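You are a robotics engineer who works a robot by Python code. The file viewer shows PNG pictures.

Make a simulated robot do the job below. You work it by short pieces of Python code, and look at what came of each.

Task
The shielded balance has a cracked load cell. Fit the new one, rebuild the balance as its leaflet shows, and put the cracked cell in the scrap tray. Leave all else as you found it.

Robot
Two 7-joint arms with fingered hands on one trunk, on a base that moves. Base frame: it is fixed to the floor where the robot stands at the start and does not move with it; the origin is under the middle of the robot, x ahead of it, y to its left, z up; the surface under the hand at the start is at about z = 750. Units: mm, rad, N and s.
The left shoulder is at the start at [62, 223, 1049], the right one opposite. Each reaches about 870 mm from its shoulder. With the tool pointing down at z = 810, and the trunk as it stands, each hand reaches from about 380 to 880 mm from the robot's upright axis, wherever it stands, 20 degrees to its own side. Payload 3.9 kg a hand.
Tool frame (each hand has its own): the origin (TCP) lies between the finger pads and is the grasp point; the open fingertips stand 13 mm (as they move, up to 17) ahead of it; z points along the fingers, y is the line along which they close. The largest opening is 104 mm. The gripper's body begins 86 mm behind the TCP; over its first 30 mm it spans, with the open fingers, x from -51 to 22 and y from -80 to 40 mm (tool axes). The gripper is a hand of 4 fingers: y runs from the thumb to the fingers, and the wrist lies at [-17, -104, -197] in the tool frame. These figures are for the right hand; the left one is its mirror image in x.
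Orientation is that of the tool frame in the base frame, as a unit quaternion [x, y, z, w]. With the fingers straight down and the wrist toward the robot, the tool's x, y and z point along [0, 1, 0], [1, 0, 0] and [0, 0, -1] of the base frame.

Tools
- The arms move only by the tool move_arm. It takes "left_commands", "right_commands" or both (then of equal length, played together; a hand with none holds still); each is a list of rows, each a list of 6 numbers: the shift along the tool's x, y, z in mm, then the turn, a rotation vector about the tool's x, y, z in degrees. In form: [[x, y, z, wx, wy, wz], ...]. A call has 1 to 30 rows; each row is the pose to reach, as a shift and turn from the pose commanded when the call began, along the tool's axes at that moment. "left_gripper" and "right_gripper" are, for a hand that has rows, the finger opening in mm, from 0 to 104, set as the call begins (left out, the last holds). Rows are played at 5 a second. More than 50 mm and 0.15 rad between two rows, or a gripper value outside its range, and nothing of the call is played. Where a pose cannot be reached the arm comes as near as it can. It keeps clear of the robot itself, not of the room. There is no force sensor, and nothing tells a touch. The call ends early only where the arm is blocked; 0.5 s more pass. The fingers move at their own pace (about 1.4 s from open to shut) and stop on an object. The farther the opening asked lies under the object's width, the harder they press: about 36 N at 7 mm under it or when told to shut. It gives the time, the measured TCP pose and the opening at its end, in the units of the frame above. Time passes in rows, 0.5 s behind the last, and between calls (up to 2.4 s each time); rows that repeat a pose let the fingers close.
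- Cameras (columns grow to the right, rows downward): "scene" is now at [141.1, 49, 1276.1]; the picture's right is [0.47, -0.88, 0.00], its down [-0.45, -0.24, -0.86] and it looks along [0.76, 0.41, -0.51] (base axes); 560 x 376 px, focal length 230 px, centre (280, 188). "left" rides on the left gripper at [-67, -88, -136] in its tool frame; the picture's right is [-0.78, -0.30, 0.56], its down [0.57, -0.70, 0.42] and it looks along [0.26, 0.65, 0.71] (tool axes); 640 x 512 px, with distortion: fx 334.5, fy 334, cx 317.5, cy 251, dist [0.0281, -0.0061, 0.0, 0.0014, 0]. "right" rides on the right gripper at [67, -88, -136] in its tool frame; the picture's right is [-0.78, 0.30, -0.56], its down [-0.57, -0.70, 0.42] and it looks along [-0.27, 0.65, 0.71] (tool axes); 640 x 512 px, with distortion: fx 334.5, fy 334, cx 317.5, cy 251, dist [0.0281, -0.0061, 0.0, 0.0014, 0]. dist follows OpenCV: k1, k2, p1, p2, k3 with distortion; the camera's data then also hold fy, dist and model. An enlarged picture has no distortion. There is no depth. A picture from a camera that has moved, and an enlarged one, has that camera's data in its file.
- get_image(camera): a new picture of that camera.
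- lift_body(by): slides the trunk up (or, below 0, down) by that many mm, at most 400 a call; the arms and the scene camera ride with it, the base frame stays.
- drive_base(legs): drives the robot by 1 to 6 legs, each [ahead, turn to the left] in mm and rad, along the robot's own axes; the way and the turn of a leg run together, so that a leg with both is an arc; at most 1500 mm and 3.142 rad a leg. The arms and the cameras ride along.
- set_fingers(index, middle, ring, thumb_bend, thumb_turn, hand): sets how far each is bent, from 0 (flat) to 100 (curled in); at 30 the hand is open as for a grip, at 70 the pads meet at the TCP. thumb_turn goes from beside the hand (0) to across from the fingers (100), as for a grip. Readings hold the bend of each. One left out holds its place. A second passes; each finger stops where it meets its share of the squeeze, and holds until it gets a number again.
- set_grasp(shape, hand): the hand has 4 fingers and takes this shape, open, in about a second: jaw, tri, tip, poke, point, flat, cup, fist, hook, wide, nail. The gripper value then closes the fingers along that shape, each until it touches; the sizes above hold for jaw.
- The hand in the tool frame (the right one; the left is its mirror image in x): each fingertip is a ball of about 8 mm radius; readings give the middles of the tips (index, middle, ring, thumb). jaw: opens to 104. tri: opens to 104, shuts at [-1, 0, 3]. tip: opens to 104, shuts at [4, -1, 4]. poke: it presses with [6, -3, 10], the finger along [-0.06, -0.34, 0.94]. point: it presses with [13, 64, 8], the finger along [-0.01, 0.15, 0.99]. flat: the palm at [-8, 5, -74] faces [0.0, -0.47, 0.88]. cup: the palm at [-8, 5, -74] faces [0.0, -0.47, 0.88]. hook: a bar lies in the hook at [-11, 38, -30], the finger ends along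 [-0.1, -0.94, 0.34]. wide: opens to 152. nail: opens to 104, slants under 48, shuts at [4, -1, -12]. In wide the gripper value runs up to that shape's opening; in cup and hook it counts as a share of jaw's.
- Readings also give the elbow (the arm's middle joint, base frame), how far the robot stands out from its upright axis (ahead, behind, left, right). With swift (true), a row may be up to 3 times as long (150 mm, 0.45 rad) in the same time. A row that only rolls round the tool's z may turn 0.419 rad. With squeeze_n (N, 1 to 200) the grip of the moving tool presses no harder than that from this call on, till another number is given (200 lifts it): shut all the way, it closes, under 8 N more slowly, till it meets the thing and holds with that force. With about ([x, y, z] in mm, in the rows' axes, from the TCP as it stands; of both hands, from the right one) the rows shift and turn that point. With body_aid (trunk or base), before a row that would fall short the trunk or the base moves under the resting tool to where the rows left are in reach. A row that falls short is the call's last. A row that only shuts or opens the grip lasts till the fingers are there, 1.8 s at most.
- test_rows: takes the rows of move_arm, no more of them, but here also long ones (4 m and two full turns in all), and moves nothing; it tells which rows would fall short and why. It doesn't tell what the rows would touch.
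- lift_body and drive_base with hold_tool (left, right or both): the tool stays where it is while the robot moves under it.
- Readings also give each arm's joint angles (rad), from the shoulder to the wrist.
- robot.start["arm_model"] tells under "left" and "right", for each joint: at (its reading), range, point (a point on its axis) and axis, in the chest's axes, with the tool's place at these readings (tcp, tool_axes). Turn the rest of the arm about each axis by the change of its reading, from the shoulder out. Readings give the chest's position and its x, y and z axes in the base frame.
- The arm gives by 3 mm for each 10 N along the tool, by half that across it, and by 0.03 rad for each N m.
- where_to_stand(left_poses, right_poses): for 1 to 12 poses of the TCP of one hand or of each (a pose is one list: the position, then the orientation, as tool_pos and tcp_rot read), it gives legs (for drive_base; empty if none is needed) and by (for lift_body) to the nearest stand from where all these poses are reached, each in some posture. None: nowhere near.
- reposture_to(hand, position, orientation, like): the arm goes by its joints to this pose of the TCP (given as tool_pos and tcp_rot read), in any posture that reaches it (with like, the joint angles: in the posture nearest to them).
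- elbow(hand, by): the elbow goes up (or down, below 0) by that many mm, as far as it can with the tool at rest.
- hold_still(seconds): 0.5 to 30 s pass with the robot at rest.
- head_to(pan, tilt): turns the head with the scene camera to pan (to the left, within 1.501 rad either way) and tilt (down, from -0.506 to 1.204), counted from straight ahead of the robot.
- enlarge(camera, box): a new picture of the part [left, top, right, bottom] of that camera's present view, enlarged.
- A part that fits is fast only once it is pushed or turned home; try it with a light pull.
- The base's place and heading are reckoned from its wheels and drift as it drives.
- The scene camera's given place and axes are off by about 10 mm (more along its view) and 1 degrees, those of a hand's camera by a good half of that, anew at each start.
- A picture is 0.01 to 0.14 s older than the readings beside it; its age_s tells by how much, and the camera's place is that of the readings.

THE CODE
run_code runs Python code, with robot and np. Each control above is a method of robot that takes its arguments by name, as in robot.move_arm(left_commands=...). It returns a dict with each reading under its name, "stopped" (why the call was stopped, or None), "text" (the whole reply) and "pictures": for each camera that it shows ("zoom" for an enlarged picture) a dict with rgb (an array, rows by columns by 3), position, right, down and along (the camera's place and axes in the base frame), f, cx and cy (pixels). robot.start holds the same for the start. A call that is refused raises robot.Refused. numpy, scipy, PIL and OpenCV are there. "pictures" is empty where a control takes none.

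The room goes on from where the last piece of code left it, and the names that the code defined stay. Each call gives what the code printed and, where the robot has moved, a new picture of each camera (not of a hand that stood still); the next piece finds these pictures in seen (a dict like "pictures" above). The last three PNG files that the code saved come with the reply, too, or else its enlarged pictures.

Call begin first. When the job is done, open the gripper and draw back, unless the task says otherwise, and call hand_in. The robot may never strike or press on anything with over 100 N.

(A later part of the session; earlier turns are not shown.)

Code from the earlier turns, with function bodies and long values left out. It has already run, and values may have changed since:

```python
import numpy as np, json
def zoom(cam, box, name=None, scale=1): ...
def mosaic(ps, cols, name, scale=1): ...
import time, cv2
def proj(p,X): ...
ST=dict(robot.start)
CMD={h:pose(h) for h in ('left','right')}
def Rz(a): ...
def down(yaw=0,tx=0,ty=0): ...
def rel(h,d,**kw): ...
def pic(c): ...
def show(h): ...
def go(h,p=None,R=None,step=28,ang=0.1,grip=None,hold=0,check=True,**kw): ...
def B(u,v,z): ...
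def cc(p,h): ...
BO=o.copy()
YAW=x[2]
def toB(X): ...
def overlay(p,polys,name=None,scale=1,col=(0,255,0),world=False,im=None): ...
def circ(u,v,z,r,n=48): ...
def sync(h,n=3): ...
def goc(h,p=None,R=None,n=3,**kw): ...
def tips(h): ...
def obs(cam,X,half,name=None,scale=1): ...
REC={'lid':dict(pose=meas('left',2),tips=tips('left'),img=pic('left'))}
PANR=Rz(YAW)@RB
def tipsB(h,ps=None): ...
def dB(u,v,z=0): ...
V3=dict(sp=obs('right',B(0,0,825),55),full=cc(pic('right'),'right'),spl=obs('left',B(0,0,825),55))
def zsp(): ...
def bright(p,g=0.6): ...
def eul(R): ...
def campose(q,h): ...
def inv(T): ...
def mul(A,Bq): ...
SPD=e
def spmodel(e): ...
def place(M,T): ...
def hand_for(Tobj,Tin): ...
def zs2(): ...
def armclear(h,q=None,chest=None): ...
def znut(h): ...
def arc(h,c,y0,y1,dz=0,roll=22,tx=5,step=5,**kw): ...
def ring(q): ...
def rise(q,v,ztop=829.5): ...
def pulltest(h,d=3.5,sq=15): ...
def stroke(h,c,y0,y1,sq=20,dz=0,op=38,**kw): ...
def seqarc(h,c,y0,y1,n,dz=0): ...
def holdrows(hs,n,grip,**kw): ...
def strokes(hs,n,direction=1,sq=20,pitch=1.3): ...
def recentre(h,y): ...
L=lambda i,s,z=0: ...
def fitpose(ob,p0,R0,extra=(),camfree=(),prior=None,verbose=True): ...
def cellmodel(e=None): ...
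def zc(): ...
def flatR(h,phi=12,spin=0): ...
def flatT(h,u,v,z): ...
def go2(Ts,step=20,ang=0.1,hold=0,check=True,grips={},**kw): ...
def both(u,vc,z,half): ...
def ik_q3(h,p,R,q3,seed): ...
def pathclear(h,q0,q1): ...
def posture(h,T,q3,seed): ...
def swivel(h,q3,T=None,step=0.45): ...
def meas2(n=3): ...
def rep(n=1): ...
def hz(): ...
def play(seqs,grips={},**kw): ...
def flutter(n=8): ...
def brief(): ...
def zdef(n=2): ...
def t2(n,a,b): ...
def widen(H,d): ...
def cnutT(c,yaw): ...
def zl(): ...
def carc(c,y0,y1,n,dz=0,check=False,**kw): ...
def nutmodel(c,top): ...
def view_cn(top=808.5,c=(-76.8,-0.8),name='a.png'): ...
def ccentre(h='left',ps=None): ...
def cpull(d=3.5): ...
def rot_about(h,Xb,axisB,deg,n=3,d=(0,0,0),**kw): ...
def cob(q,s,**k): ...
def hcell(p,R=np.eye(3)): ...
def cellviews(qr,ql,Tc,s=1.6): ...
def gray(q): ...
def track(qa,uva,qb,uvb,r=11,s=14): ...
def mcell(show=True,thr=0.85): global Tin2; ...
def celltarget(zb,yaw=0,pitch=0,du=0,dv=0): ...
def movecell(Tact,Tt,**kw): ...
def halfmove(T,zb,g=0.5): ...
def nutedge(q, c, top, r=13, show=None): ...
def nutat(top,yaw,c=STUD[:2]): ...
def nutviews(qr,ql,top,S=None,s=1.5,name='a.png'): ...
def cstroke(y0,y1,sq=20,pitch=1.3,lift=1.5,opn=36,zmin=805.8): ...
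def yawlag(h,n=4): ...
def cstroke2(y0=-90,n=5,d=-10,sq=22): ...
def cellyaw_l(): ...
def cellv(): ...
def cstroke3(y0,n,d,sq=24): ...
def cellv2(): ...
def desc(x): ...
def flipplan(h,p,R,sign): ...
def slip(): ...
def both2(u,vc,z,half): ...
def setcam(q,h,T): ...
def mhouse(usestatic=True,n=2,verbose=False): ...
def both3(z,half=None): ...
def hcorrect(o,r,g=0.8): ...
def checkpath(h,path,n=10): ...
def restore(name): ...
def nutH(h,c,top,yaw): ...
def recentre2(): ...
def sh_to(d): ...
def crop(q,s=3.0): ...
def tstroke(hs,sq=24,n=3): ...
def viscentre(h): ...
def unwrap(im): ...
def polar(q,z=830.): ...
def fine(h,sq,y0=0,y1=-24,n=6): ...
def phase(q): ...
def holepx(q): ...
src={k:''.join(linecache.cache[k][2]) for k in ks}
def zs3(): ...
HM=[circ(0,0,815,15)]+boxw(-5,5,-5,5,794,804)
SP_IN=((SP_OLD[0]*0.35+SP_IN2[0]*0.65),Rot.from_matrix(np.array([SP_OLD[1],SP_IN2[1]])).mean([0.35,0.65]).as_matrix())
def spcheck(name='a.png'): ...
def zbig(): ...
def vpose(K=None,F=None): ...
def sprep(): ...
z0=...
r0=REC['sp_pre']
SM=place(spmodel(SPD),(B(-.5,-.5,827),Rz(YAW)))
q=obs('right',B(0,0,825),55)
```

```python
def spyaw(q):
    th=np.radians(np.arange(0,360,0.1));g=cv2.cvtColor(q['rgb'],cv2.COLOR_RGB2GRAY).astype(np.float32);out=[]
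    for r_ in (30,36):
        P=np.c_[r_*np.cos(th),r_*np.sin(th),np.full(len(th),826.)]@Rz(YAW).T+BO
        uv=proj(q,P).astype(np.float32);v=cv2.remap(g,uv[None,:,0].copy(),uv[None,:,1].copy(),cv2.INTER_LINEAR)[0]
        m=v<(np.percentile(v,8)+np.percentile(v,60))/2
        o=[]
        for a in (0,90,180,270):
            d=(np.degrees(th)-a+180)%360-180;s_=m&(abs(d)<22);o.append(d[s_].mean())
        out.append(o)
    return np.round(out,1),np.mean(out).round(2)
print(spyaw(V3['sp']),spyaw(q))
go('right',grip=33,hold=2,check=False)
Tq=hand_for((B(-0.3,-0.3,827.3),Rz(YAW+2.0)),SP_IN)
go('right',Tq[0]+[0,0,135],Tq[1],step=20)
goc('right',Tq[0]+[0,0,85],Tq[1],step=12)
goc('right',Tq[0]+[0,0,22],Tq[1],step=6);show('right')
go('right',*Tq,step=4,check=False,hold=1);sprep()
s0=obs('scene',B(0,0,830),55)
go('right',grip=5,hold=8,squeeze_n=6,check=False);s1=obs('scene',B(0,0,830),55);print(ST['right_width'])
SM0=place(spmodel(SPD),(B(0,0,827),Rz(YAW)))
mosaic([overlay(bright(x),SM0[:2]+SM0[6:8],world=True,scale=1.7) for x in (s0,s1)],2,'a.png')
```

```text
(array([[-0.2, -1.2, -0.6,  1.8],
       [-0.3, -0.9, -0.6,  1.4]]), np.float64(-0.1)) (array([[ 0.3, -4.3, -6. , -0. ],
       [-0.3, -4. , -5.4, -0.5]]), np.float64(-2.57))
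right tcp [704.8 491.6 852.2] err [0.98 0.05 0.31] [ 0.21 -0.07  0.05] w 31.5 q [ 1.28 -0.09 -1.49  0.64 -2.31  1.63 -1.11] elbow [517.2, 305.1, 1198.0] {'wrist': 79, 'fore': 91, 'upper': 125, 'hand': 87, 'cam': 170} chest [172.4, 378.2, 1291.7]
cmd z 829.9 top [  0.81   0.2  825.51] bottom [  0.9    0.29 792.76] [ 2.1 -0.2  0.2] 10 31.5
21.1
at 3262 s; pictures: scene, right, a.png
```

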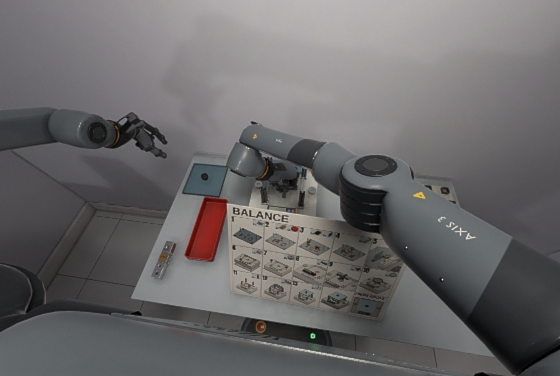

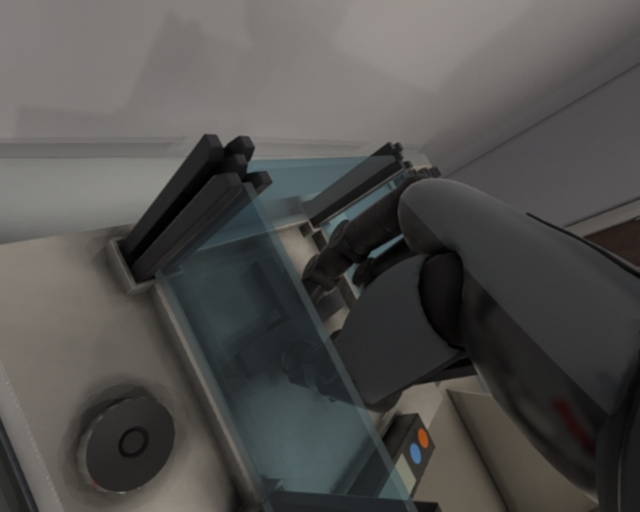

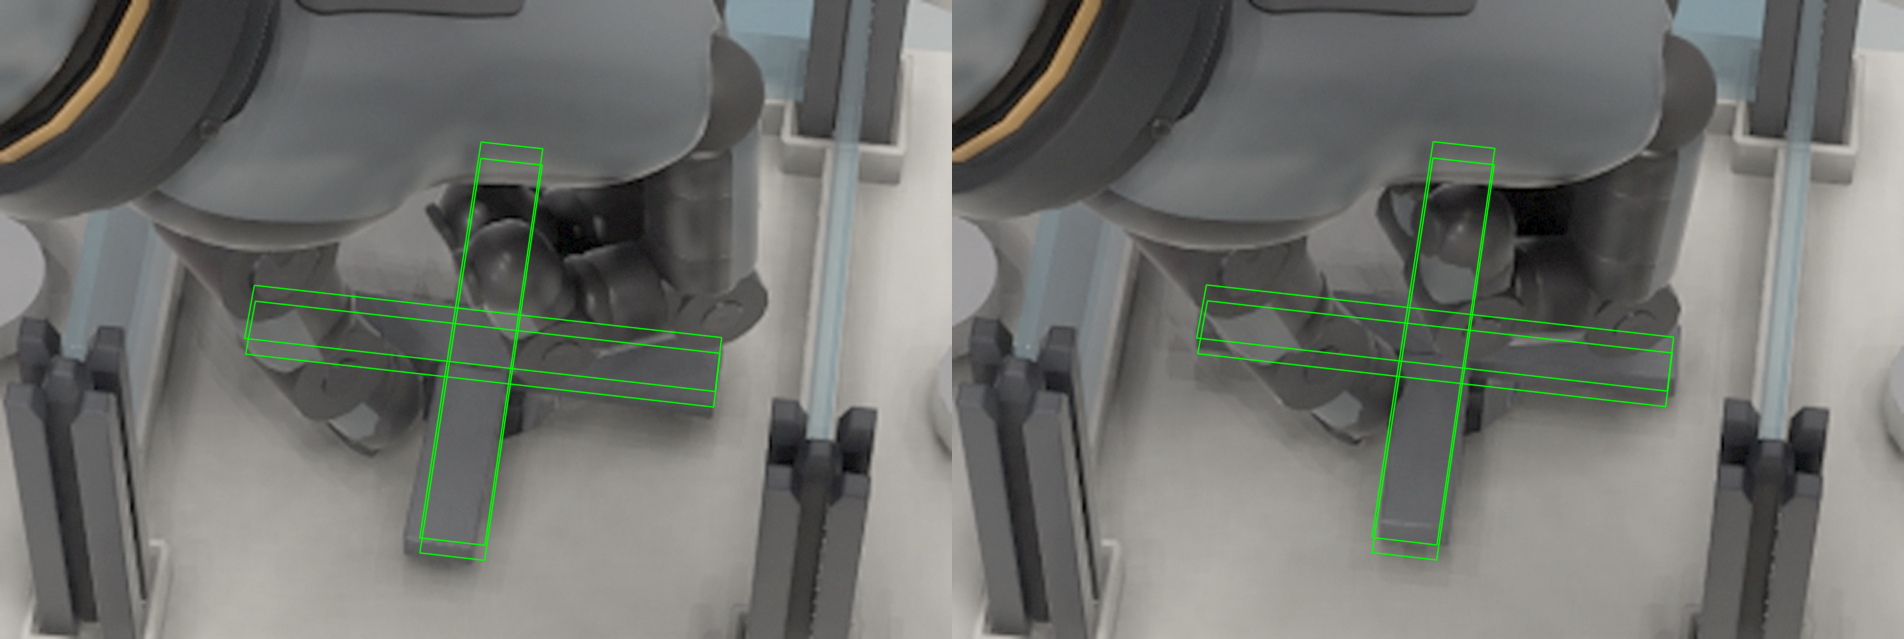

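```python
go('right',grip=34,hold=6,squeeze_n=15,check=False);s0=obs('scene',B(0,0,830),55)
rel('right',(0,0,24),step=4,check=False);s1=obs('scene',B(0,0,830),55)
rel('right',(0,0,70),step=7);rel('right',(0,0,40),step=14)
go('right',B(10,-50,960),down(YAW-10,20));sync('right',1)
go('right',B(10,-50,960),down(YAW-10,20),hold=1)
q=obs('right',B(0,0,825),55);print(spyaw(q))
mosaic([overlay(bright(x),SM0[:2]+SM0[6:8],world=True,scale=1.4) for x in (s0,s1)]+[cv2.resize(bright(x)['rgb'],None,fx=1.3,fy=1.3,interpolation=cv2.INTER_CUBIC) for x in (V3['sp'],q)],2,'a.png')
```

```text
(array([[-1.3, -2.8, -3.8, -1.2],
       [-1.6, -2.6, -3.6, -1.3]]), np.float64(-2.27))
at 3273 s; pictures: scene, right, a.png
```

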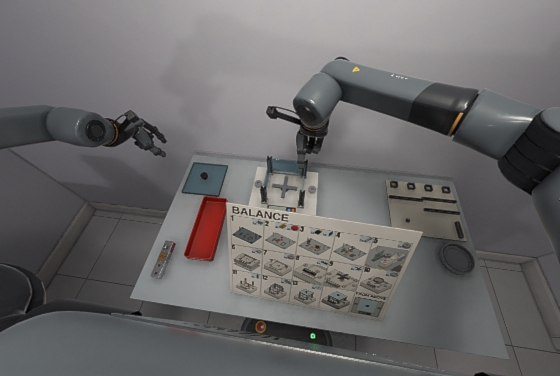

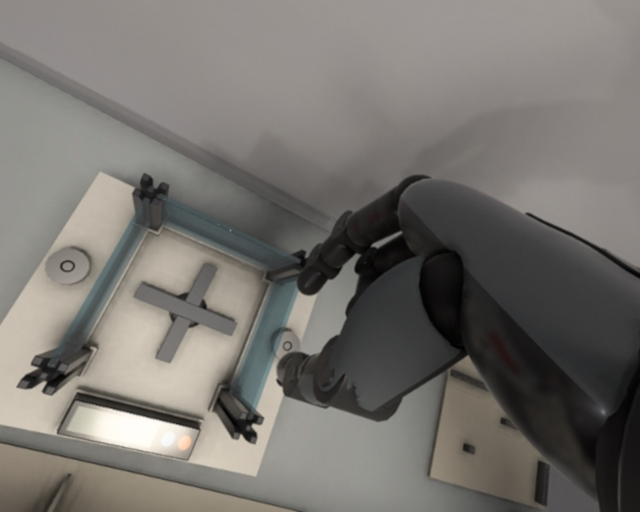

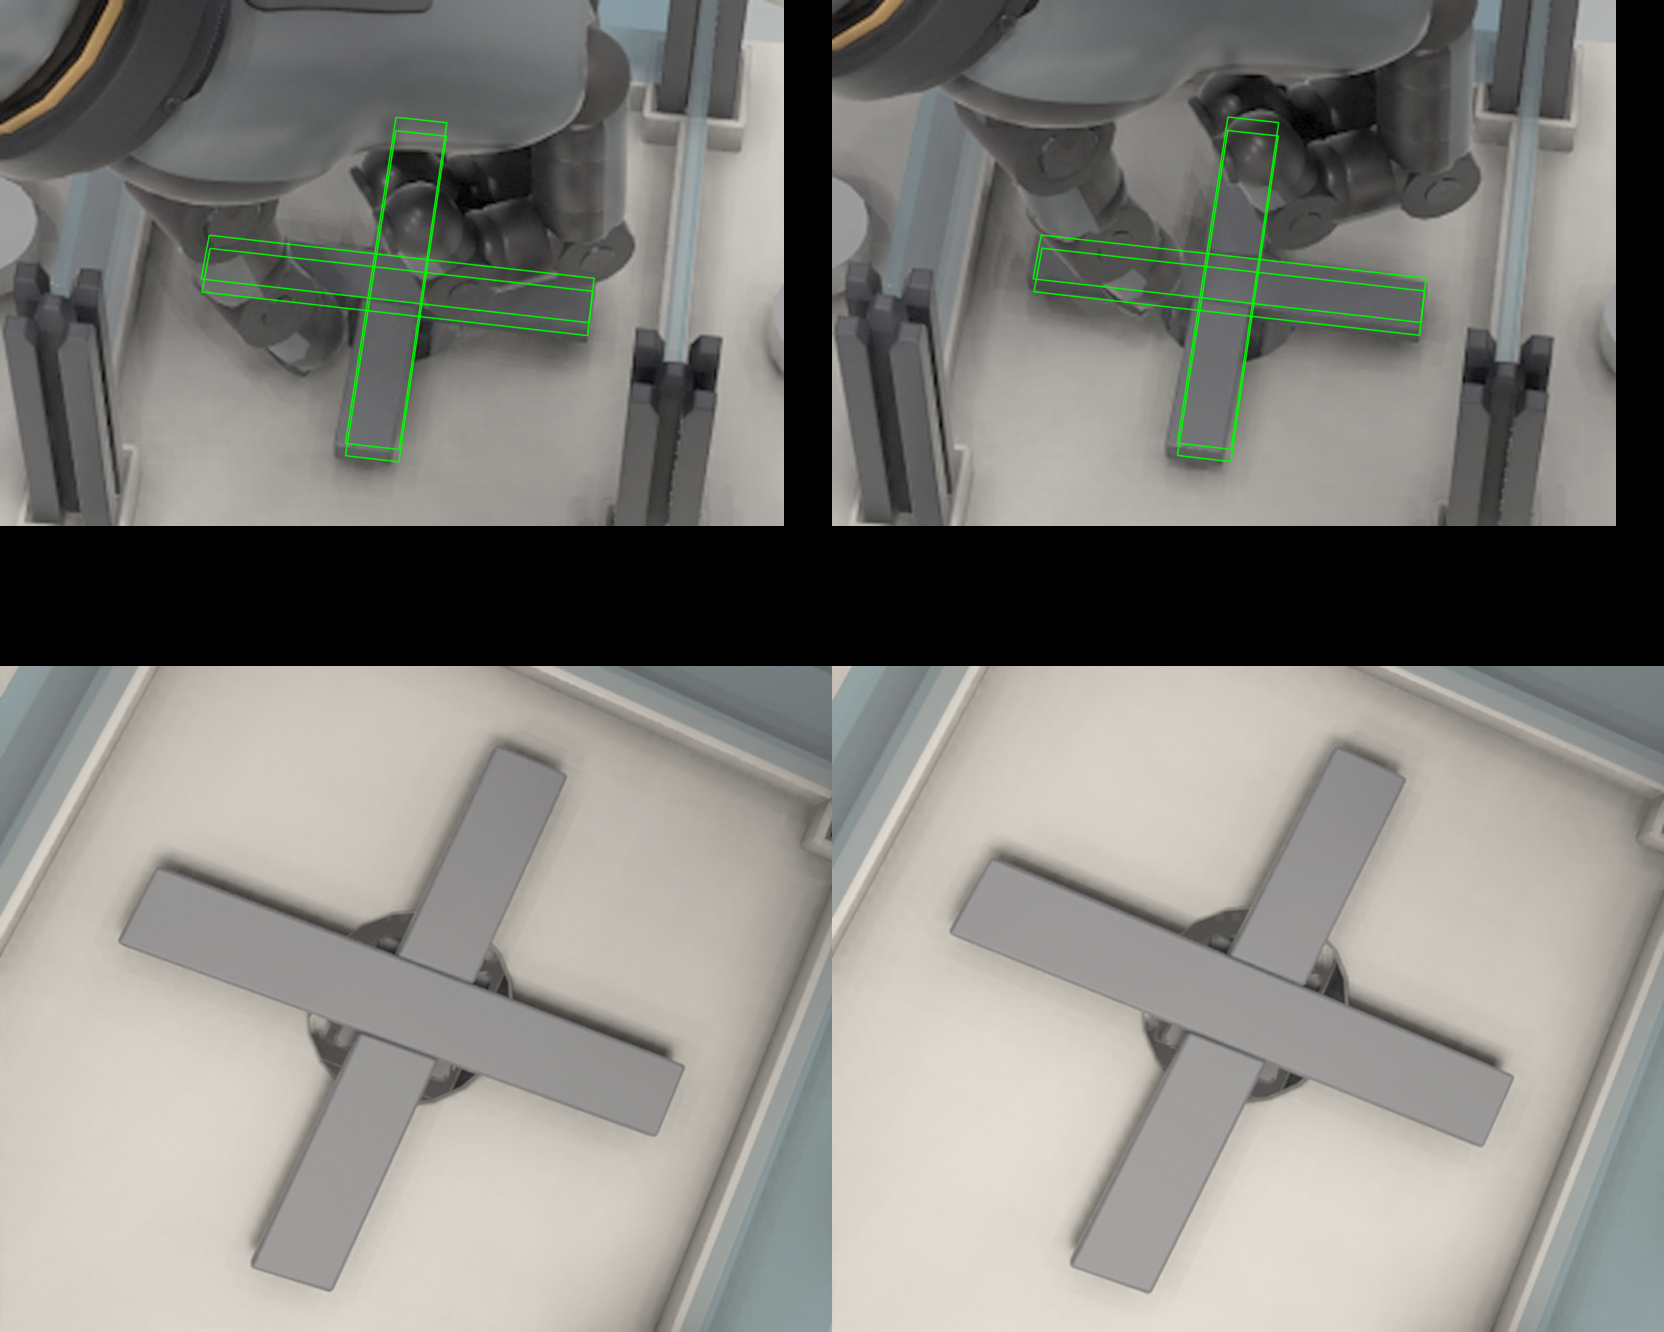

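```python
Tk=REC['pan_park']['pose'];Tp0=REC['pan']['pose'];print(desc(REC['pan_park']),desc(REC['pan']),eul(Tk[1]),eul(Tp0[1]))
PAN_IN=mul(inv(Tp0),(B(0,0,841),Rz(YAW)));Pk=mul(Tk,PAN_IN);print(PAN_IN[0],toB(Pk[0]),eul(Pk[1]))
pr=[(B(0,-270,1010),PANR),(B(-60,-540,1000),PANR),(Tk[0]+[0,0,140],Tk[1]),(Tk[0]+[0,0,45],Tk[1]),Tk]
checkpath('right',pr)
go('right',B(10,-60,1000),down(YAW-15,15),grip=98)
for T in pr[:3]: go('right',*T,step=22)
goc('right',*pr[3],step=14);show('right')
def panmodel(): return [circ(0,0,0,45.5),circ(0,0,-18,45.5),circ(0,0,0,42.5)]
def zpan(): return cc(zoom('right',[130,170,470,442]),'right')
q=zpan();s=obs('scene',Pk[0],80)
mosaic([overlay(bright(x),place(panmodel(),Pk),world=True,scale=1.4) for x in (q,s)],2,'a.png')
```

```text
{'pose': ('T', [-152.0, -542.8, 762.4]), 'img': 'IMG'} {'pose': ('T', [-4.4, -3.5, 836.1]), 'cmd': ('T', [-3.5, -3.9, 835.9]), 'tips': [[10.6, 48.8, 4.6], [-10.2, -3.0, -56.9], [-30.7, -5.4, -63.7], [-1.2, -52.7, 3.4]], 'img': 'IMG'} [-44.99  -4.78 175.09] [-45.49  -4.93 174.95]
[ 4.98  0.69 -5.57] [-147.57 -539.36  767.35] [-0.49 -0.19  0.09]
right [   0. -270. 1010.] [ 1.33  1.09 -1.38  1.79 -2.18  1.61 -1.39] 157.0
right [ -60. -540. 1000.] [ 1.13  1.79 -1.46  1.86 -2.12  1.04 -1.79] 144.0
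right [-152. -543.  902.] [ 0.95  1.82 -1.59  2.02 -2.45  0.9  -1.44] 90.0
right [-152. -543.  807.] [ 0.83  1.56 -1.64  1.82 -2.64  0.87 -1.23] 88.0
right [-152. -543.  762.] [ 0.77  1.43 -1.65  1.69 -2.71  0.84 -1.16] 102.0
right tcp [617.9 -62.  808.5] err [ 1.17 -0.85  1.09] [ 0.04 -0.17 -0.06] w 94.8 q [ 0.76  1.55 -1.57  1.8  -2.65  0.87 -1.24] elbow [388.2, -103.5, 1294.8] {'wrist': 111, 'fore': 142, 'upper': 317, 'hand': 123, 'cam': 102} chest [171.4, 376.4, 1291.4]
at 3285 s; pictures: scene, right, a.png
```

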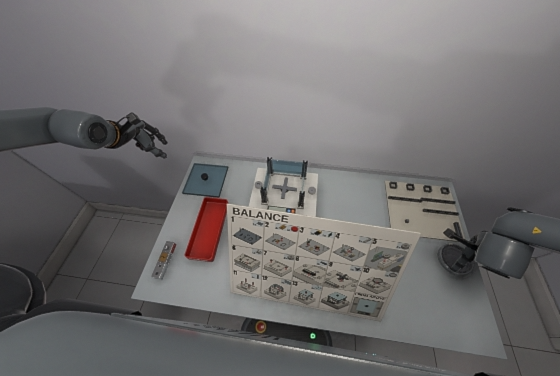

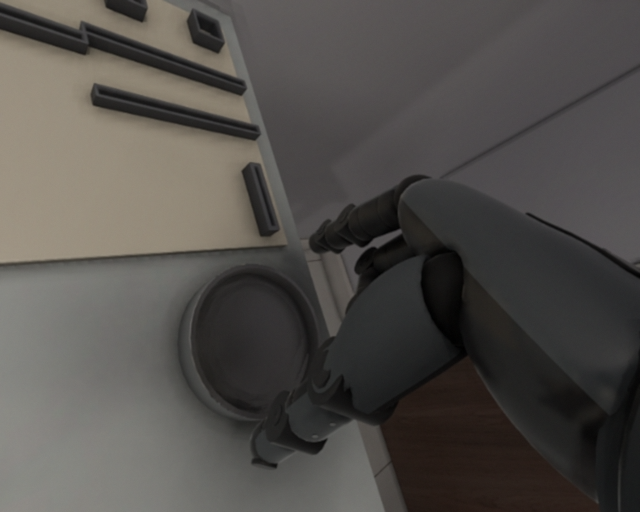

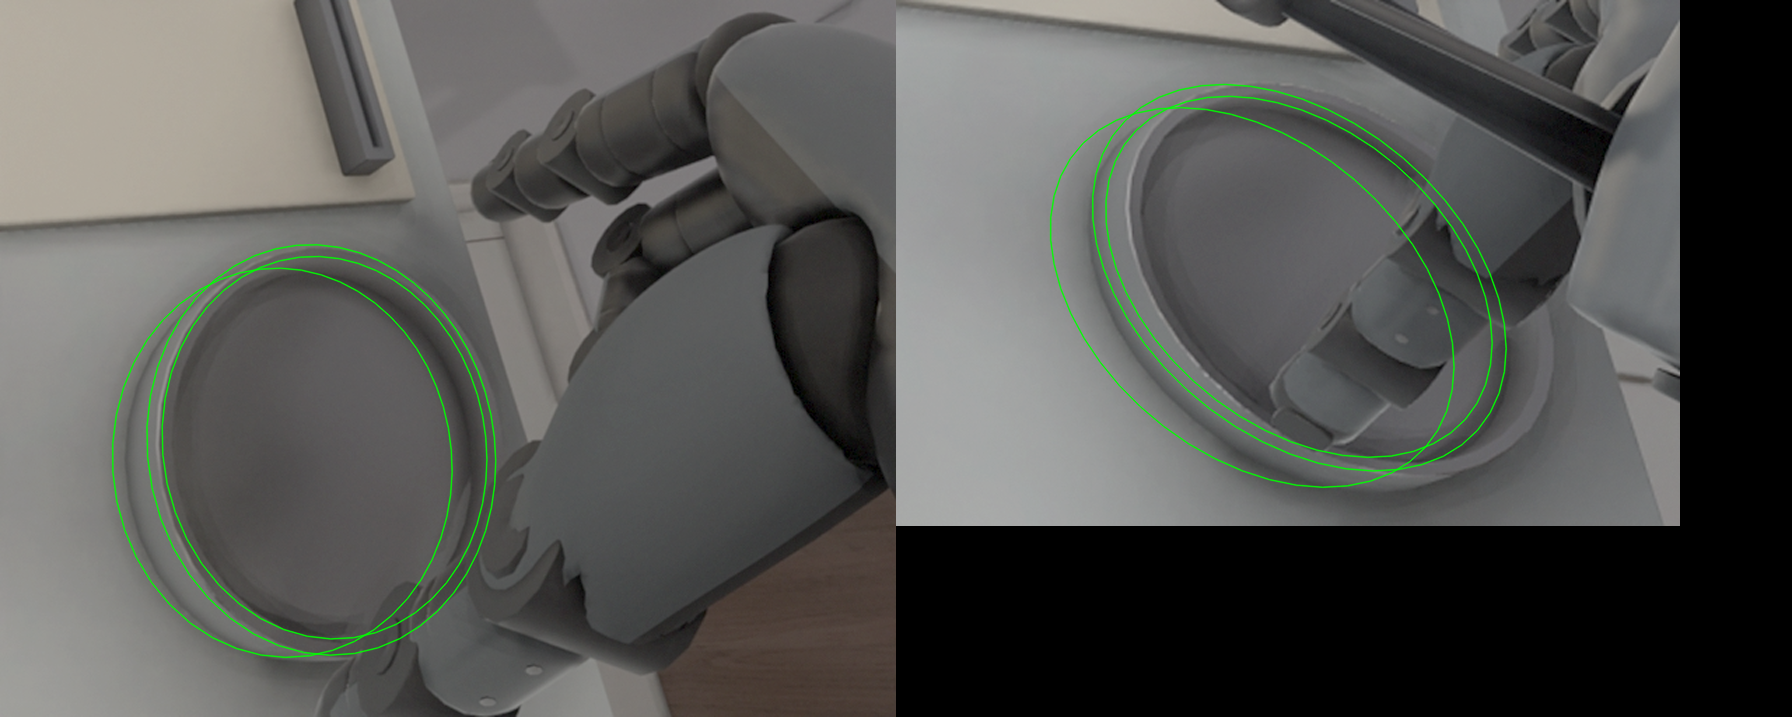

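```python
def rimfit(q,T,r0=44.8,ang=None,free_z=False,verbose=True):
    g=cv2.GaussianBlur(cv2.cvtColor(bright(q)['rgb'],cv2.COLOR_RGB2GRAY).astype(np.float32),(0,0),1.0)
    th=np.radians(np.arange(0,360,3.));rr=np.arange(r0-9,r0+7,0.1)
    P=np.stack([np.outer(rr,np.cos(th)),np.outer(rr,np.sin(th)),np.zeros((len(rr),len(th)))],-1).reshape(-1,3)@T[1].T+T[0]
    uv=proj(q,P).astype(np.float32).reshape(len(rr),len(th),2)
    o=cv2.remap(g,uv[...,0].copy(),uv[...,1].copy(),cv2.INTER_CUBIC)
    o=np.clip((o-np.percentile(o,2))/(np.percentile(o,98)-np.percentile(o,2))*255,0,255).astype(np.uint8)
    im=cv2.cvtColor(cv2.resize(o,None,fx=8,fy=1.5,interpolation=cv2.INTER_CUBIC),cv2.COLOR_GRAY2RGB);im[135,::4]=(0,255,0);im[:,::240]=(255,0,0)
    return im
Pk2=(Pk[0]+dB(-1,-1.2,0),Rz(YAW))
Tg=hand_for(Pk2,PAN_IN)
go('right',Tg[0]+[0,0,20],Tg[1],step=8,grip=102);sync('right',3);go('right',Tg[0]+[0,0,20],Tg[1],hold=1,check=False)
q=zpan();print(tipsB('right')[[0,3]].round(1))
r0=cc(REC['pan']['img'],'right');r1=cc(REC['pan_pre']['img'],'right');r2=cc(REC['pan_park']['img'],'right');full=cc(pic('right'),'right')
def crop2(im,s=2.4): return im[int(170*s):int(460*s),int(130*s):int(460*s)]
P0=(B(0,0,841),Rz(YAW))
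mosaic([crop2(overlay(bright(x),place(panmodel()[:1],T_),world=True,scale=2.4)) for x,T_ in ((r1,P0),(r0,P0),(r2,Pk2),(full,Pk2))],2,'a.png')
mosaic([rimfit(x,T_) for x,T_ in ((r1,P0),(r0,P0),(r2,Pk2),(q,Pk2))],2,'b.png')
```

```text
[[-108.5 -573.6  775.4]
 [-196.3 -503.8  781.7]]
at 3291 s; pictures: scene, right, a.png, b.png
```

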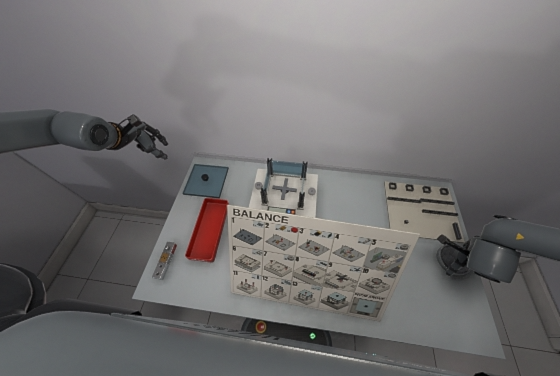

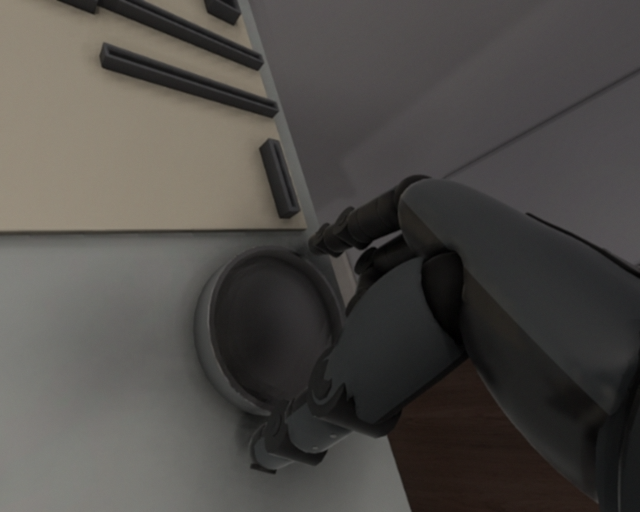

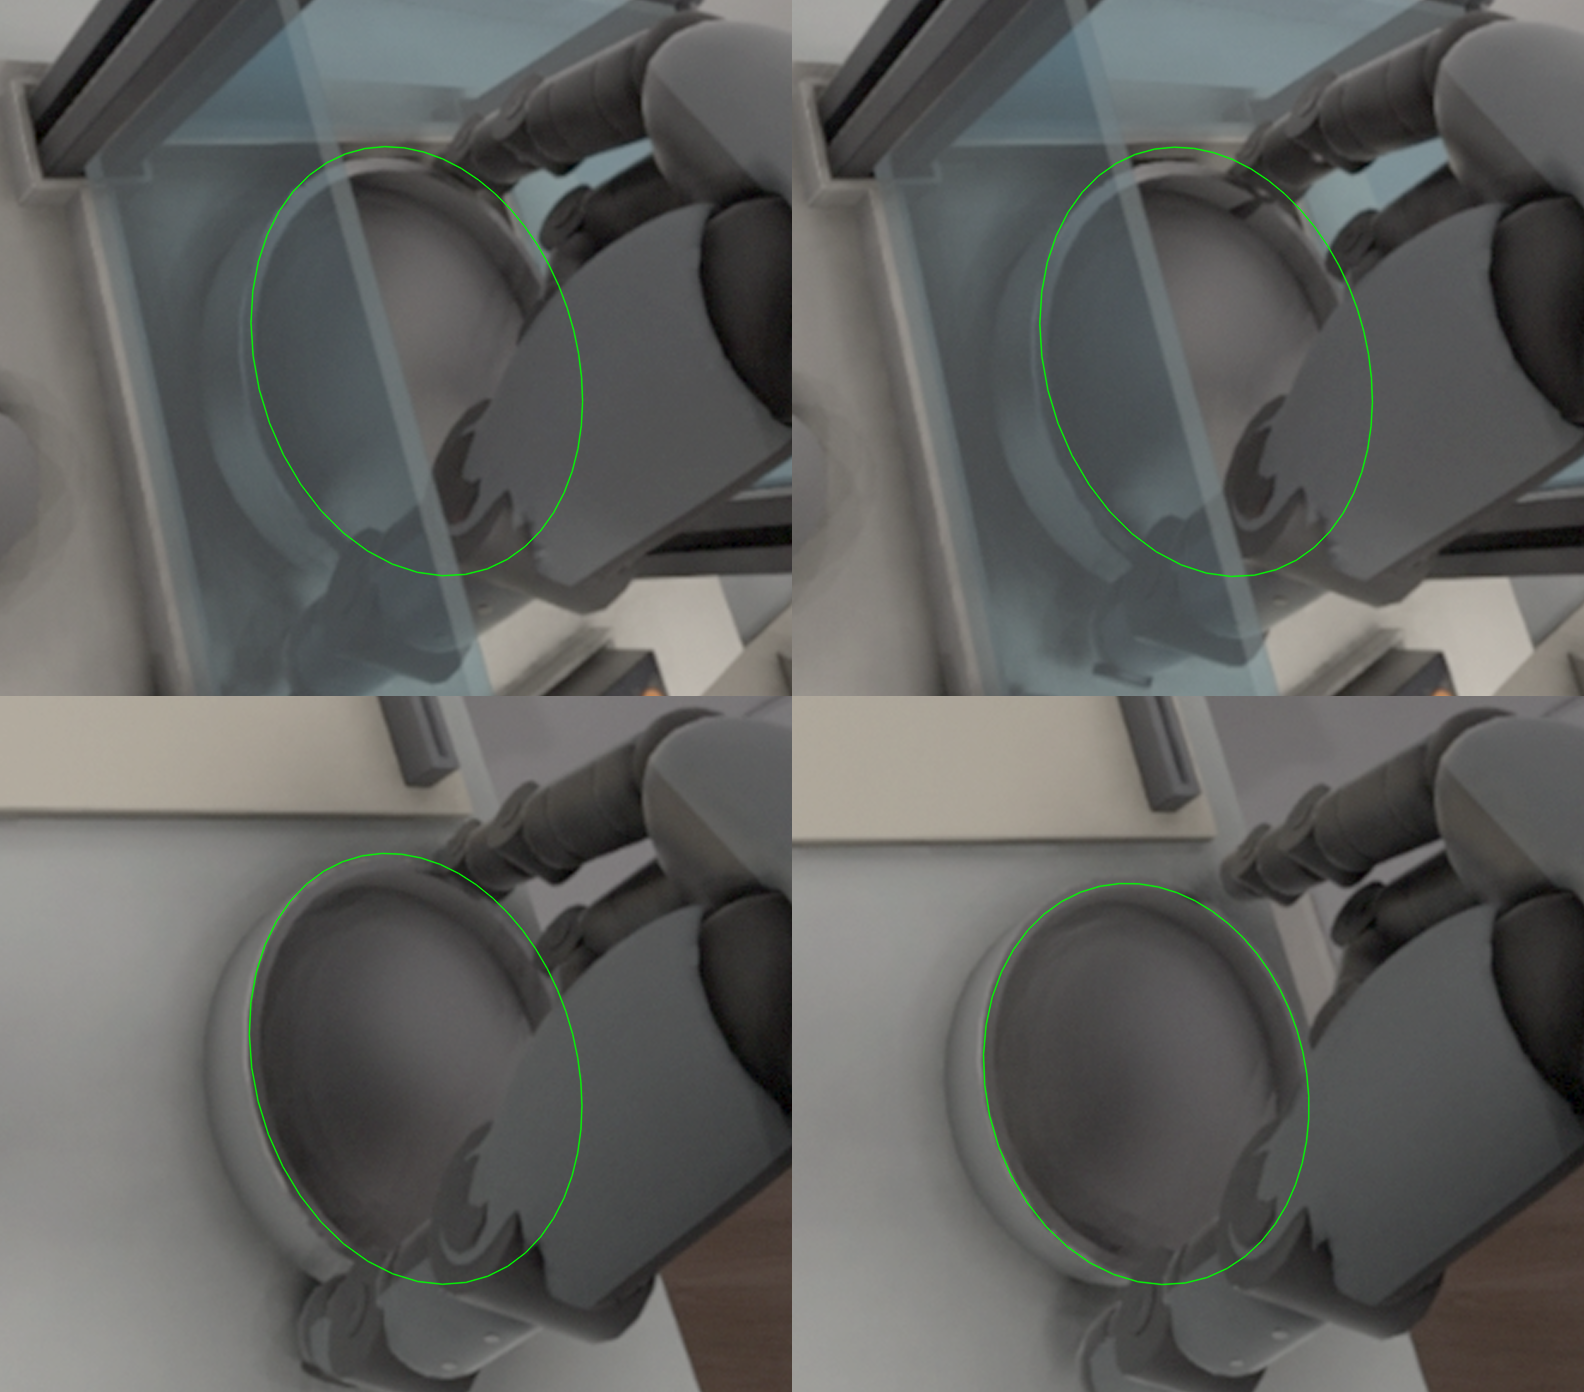

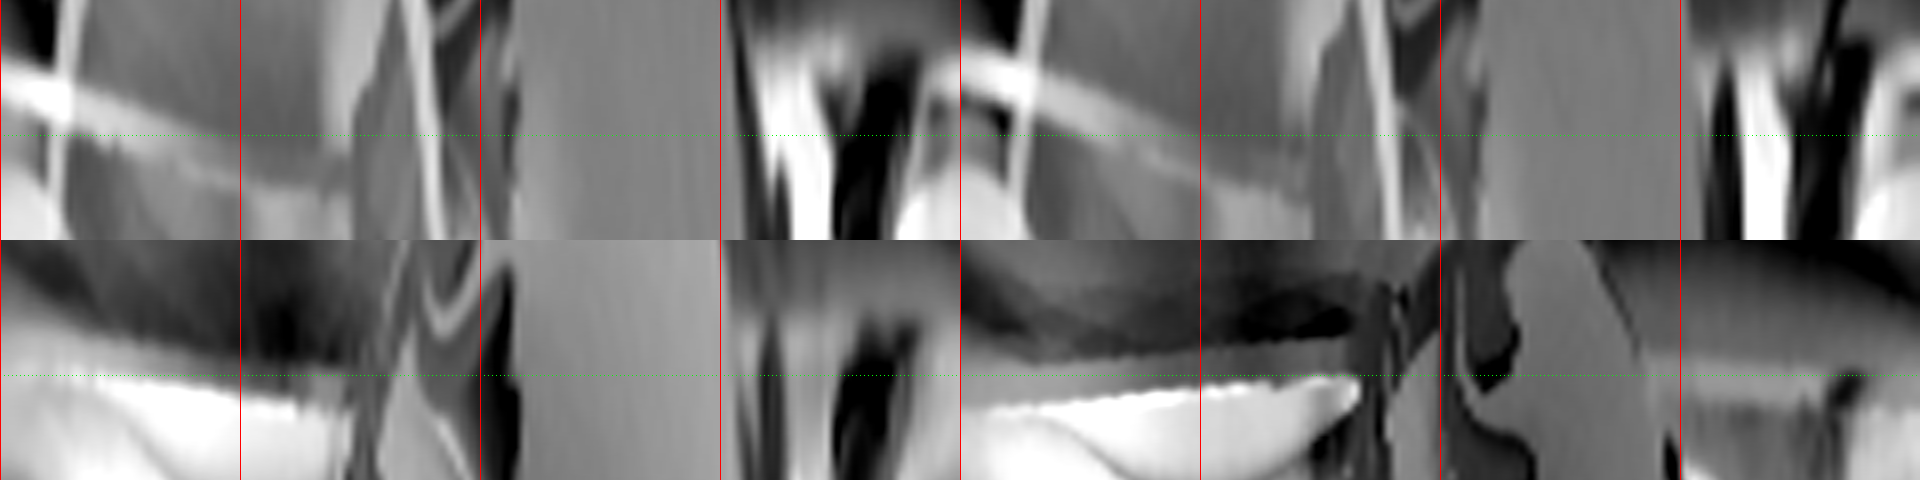

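```python
go('right',Tk[0]+[0,0,8],Tk[1],step=4,check=False,hold=1);sync('right',3)
go('right',Tk[0]+[0,0,2],Tk[1],step=3,check=False,hold=1);show('right');print(tipsB('right')[[0,3]].round(1))
full=cc(pic('right'),'right')
def blend(a,b,s=2.4):
    A_=cv2.resize(gray(a),None,fx=s,fy=s,interpolation=cv2.INTER_CUBIC);B_=cv2.resize(gray(b),None,fx=s,fy=s,interpolation=cv2.INTER_CUBIC)
    B_=B_*A_.mean()/B_.mean();return np.clip((np.dstack([A_,B_,B_])-40)*1.7,0,255).astype(np.uint8)
mosaic([crop2(blend(r2,full)),crop2(blend(r1,full))],2,'a.png')
Th_=mul(campose(r1,'right'),(np.zeros(3),np.eye(3)));PAN_IN=mul(inv(campose(r1,'right')),(B(-1.8,0,836.5),Rz(YAW)));print(PAN_IN[0])
mosaic([rimfit(x,mul(campose(x,'right'),PAN_IN)) for x in (r1,r0,r2,full)],2,'b.png')
```

```text
right tcp [617.  -62.4 764.3] err [ 0.27 -1.25 -0.11] [0.05 0.09 0.03] w 94.5 q [ 0.72  1.41 -1.6   1.66 -2.72  0.84 -1.18] elbow [407.6, -92.4, 1262.0] {'wrist': 111, 'fore': 140, 'upper': 304, 'hand': 123, 'cam': 115} chest [172.3, 376.8, 1297.5]
[[-105.3 -574.8  759.2]
 [-193.9 -502.9  764.1]]
[ 4.44  1.69 -2.11]
at 3299 s; pictures: scene, right, a.png, b.png
```

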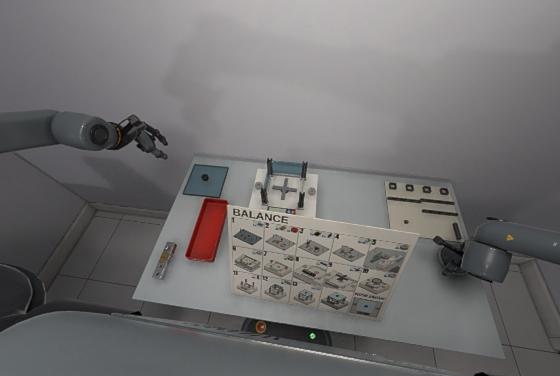

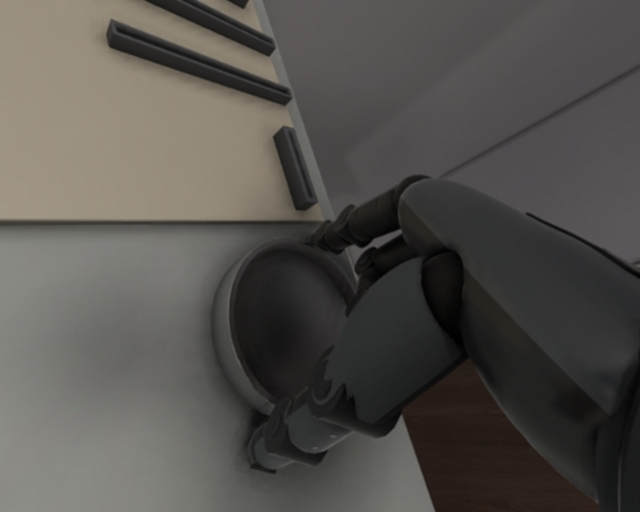

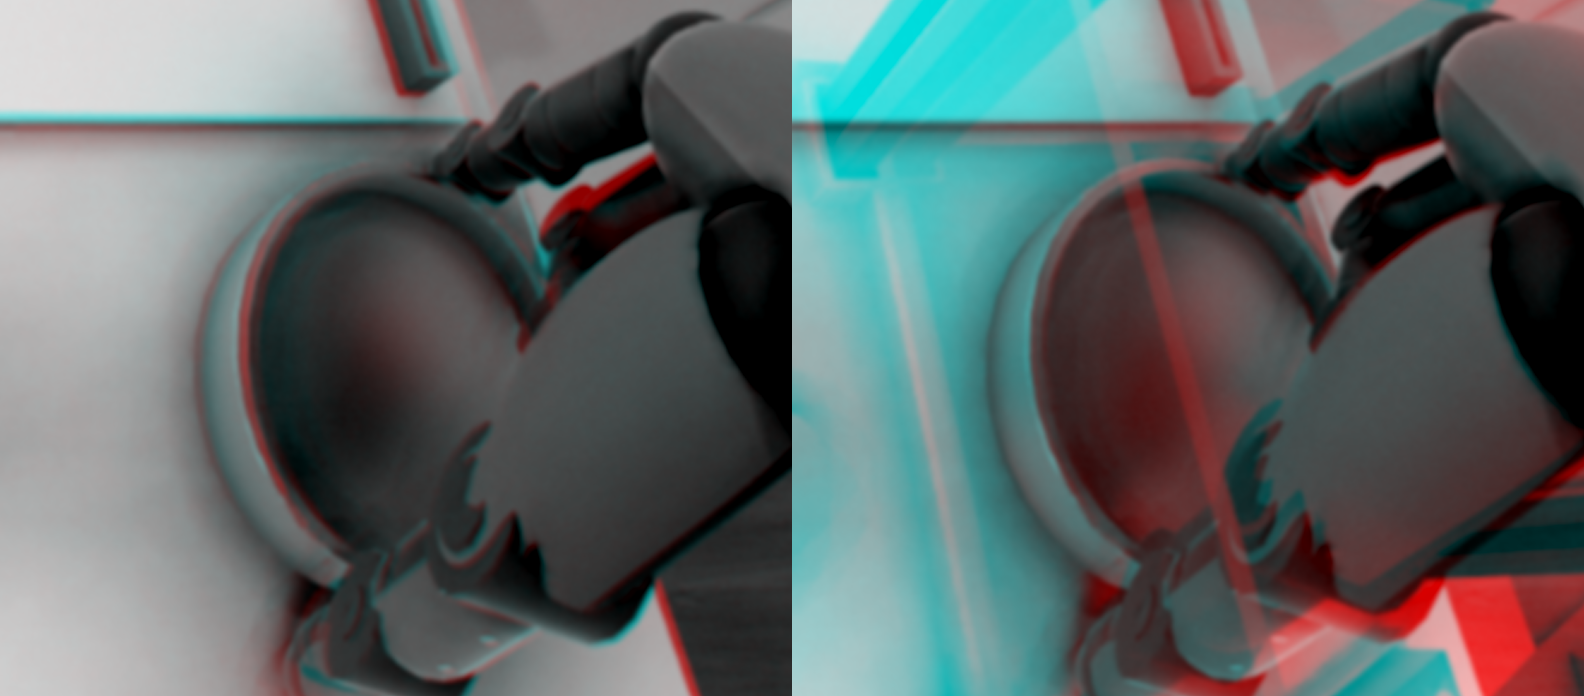

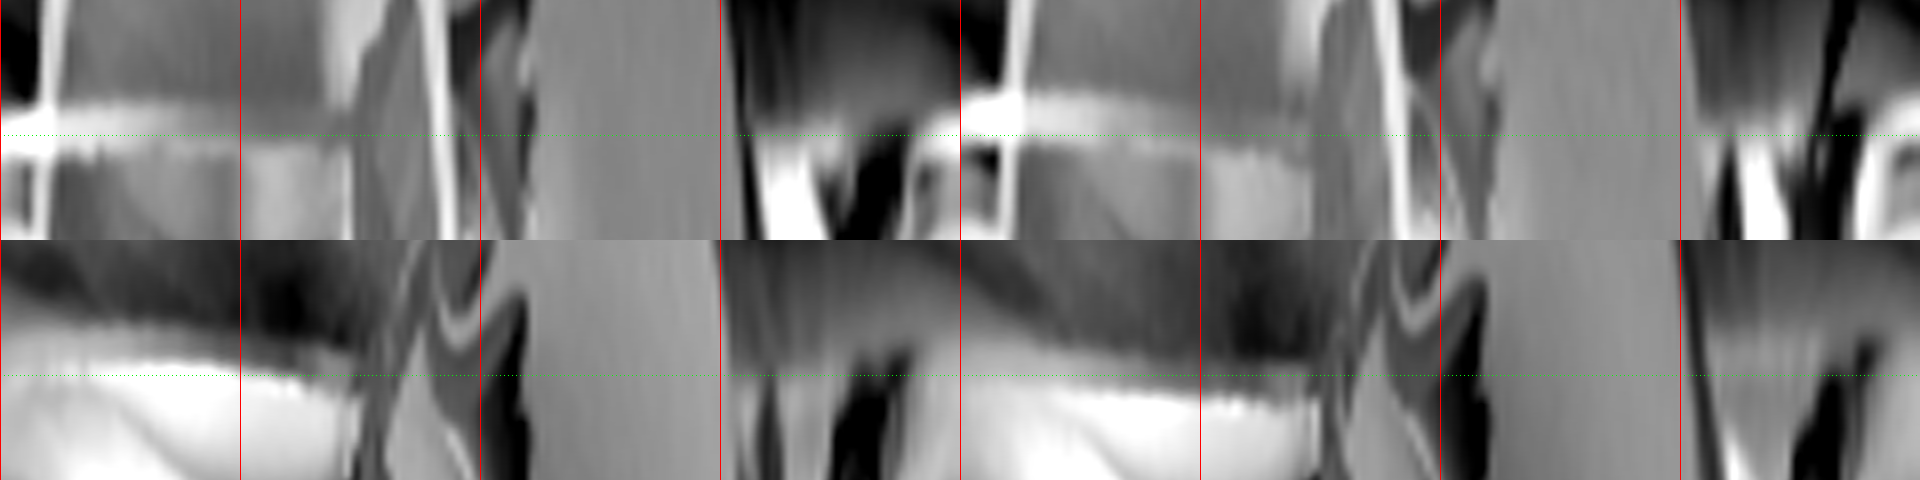

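```python
rel('right',dB(-0.9,0.3,0.3),check=False,hold=1)
go('right',grip=70,hold=6,squeeze_n=15,check=False);print(ST['right_width'],tips('right'))
f1=cc(pic('right'),'right')
rel('right',(0,0,15),step=2.5,check=False);rel('right',(0,0,30),step=8);print(ST['right_width'],tips('right'))
f2=cc(pic('right'),'right');q=zpan()
mosaic([crop2(blend(r0,f1)),crop2(blend(r0,f2))],2,'a.png')
mosaic([rimfit(x,mul(campose(x,'right'),PAN_IN)) for x in (r0,f1,f2,q)],2,'b.png')
```

```text
91.2 [[11.3, 49.6, 4.3], [-11.1, -3.1, -57.6], [-30.0, -5.7, -63.1], [-1.4, -53.6, 1.2]]
91.2 [[11.3, 49.6, 4.3], [-10.8, -2.4, -58.5], [-30.3, -4.9, -64.7], [0.3, -53.2, 3.3]]
at 3307 s; pictures: scene, right, a.png, b.png
```

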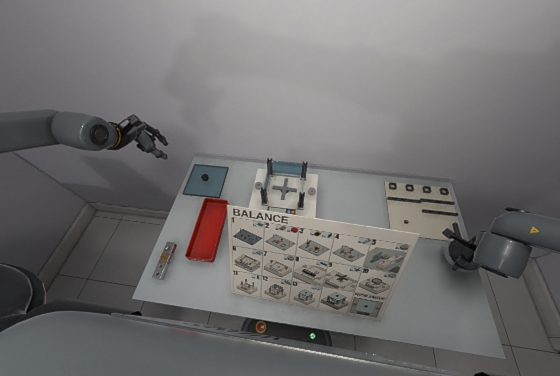

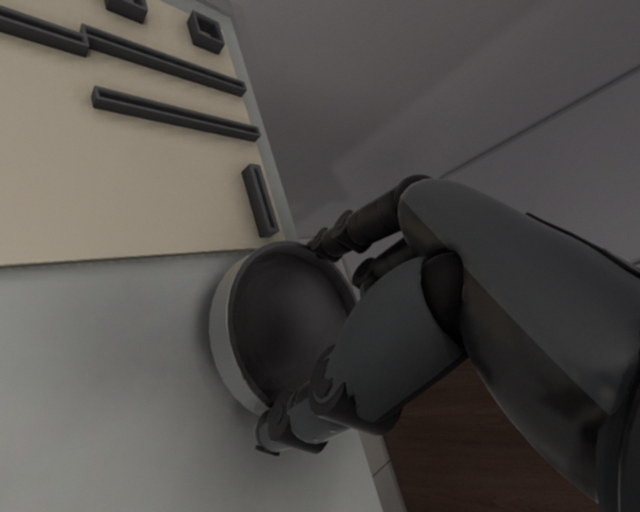

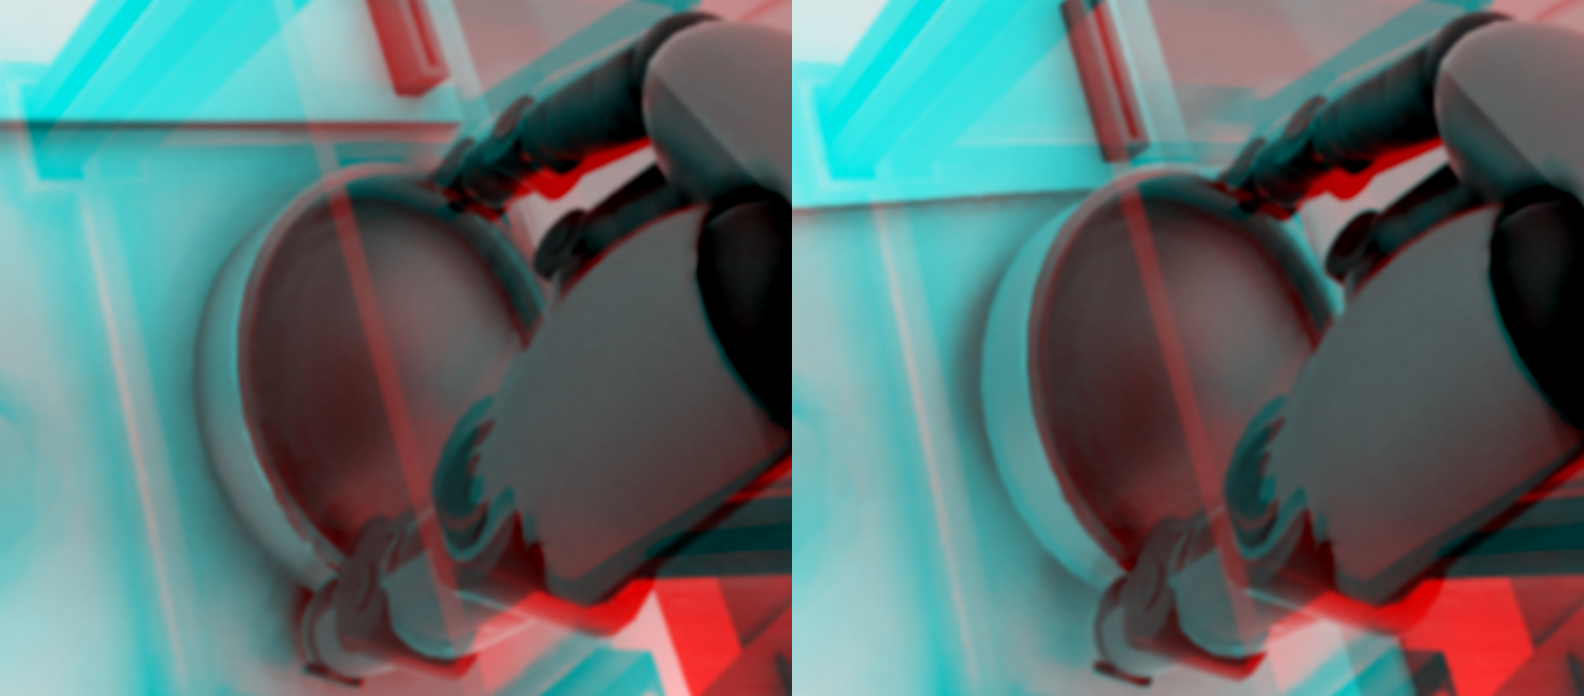

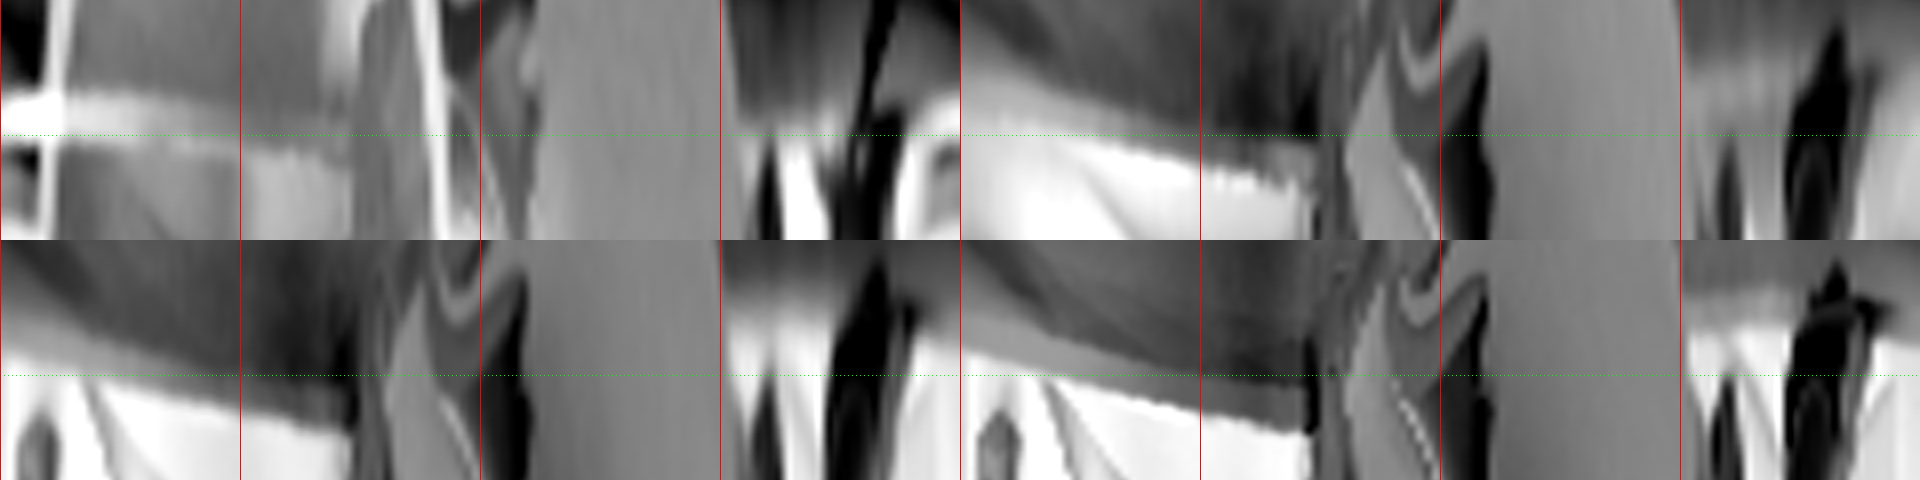

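```python
PAN_IN1=PAN_IN
Tn=mul(campose(q,'right'),PAN_IN);PAN_IN=mul(inv(campose(q,'right')),(Tn[0]+dB(-2.4,1.7,0),Tn[1]))
Ts=hand_for((B(-0.4,-0.2,836.5),Rz(YAW)),PAN_IN);print(toB(Ts[0]),toB(Tp0[0]))
rel('right',(0,0,100),step=14)
pr=[(B(-70,-540,1000),Ts[1]),(B(0,-270,1010),Ts[1]),(Ts[0]+[0,0,160],Ts[1])]
checkpath('right',pr)
for T in pr: go('right',*T,step=16)
goc('right',Ts[0]+[0,0,105],Ts[1],step=10);show('right')
q=zpan();s=obs('scene',Ts[0]+[0,0,100],70);PQ,PS_=q,s
Pn=mul(campose(q,'right'),PAN_IN)
def panmodel(): return [circ(0,0,0,45.5),circ(0,0,-16,45.5),circ(0,0,0,43)]
mosaic([overlay(bright(x),place(panmodel(),Pn),world=True,scale=1.5) for x in (q,s)]+[cv2.resize(bright(x)['rgb'],None,fx=1.5,fy=1.5,interpolation=cv2.INTER_CUBIC) for x in (q,s)],2,'a.png')
```

```text
[ -2.47  -4.   834.95] [ -4.44  -3.51 836.08]
right [ -70. -540. 1000.] [ 1.04  1.8  -1.4   1.89 -2.15  1.03 -1.76] 97.0
right [   0. -270. 1010.] [ 1.25  1.07 -1.32  1.79 -2.24  1.63 -1.41] 140.0
right [ -2.  -4. 995.] [ 1.4   0.23 -1.31  1.18 -2.29  1.83 -1.25] 139.0
right tcp [705.7 490.1 939.5] err [ 1.02 -0.99 -0.45] [0.03 0.39 0.48] w 91.3 q [ 1.35  0.18 -1.39  1.09 -2.3   1.72 -1.23] elbow [557.4, 240.8, 1239.4] {'wrist': 122, 'fore': 156, 'upper': 166, 'hand': 116, 'cam': 155} chest [171.9, 377.1, 1297.1]
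at 3322 s; pictures: scene, right, a.png
```

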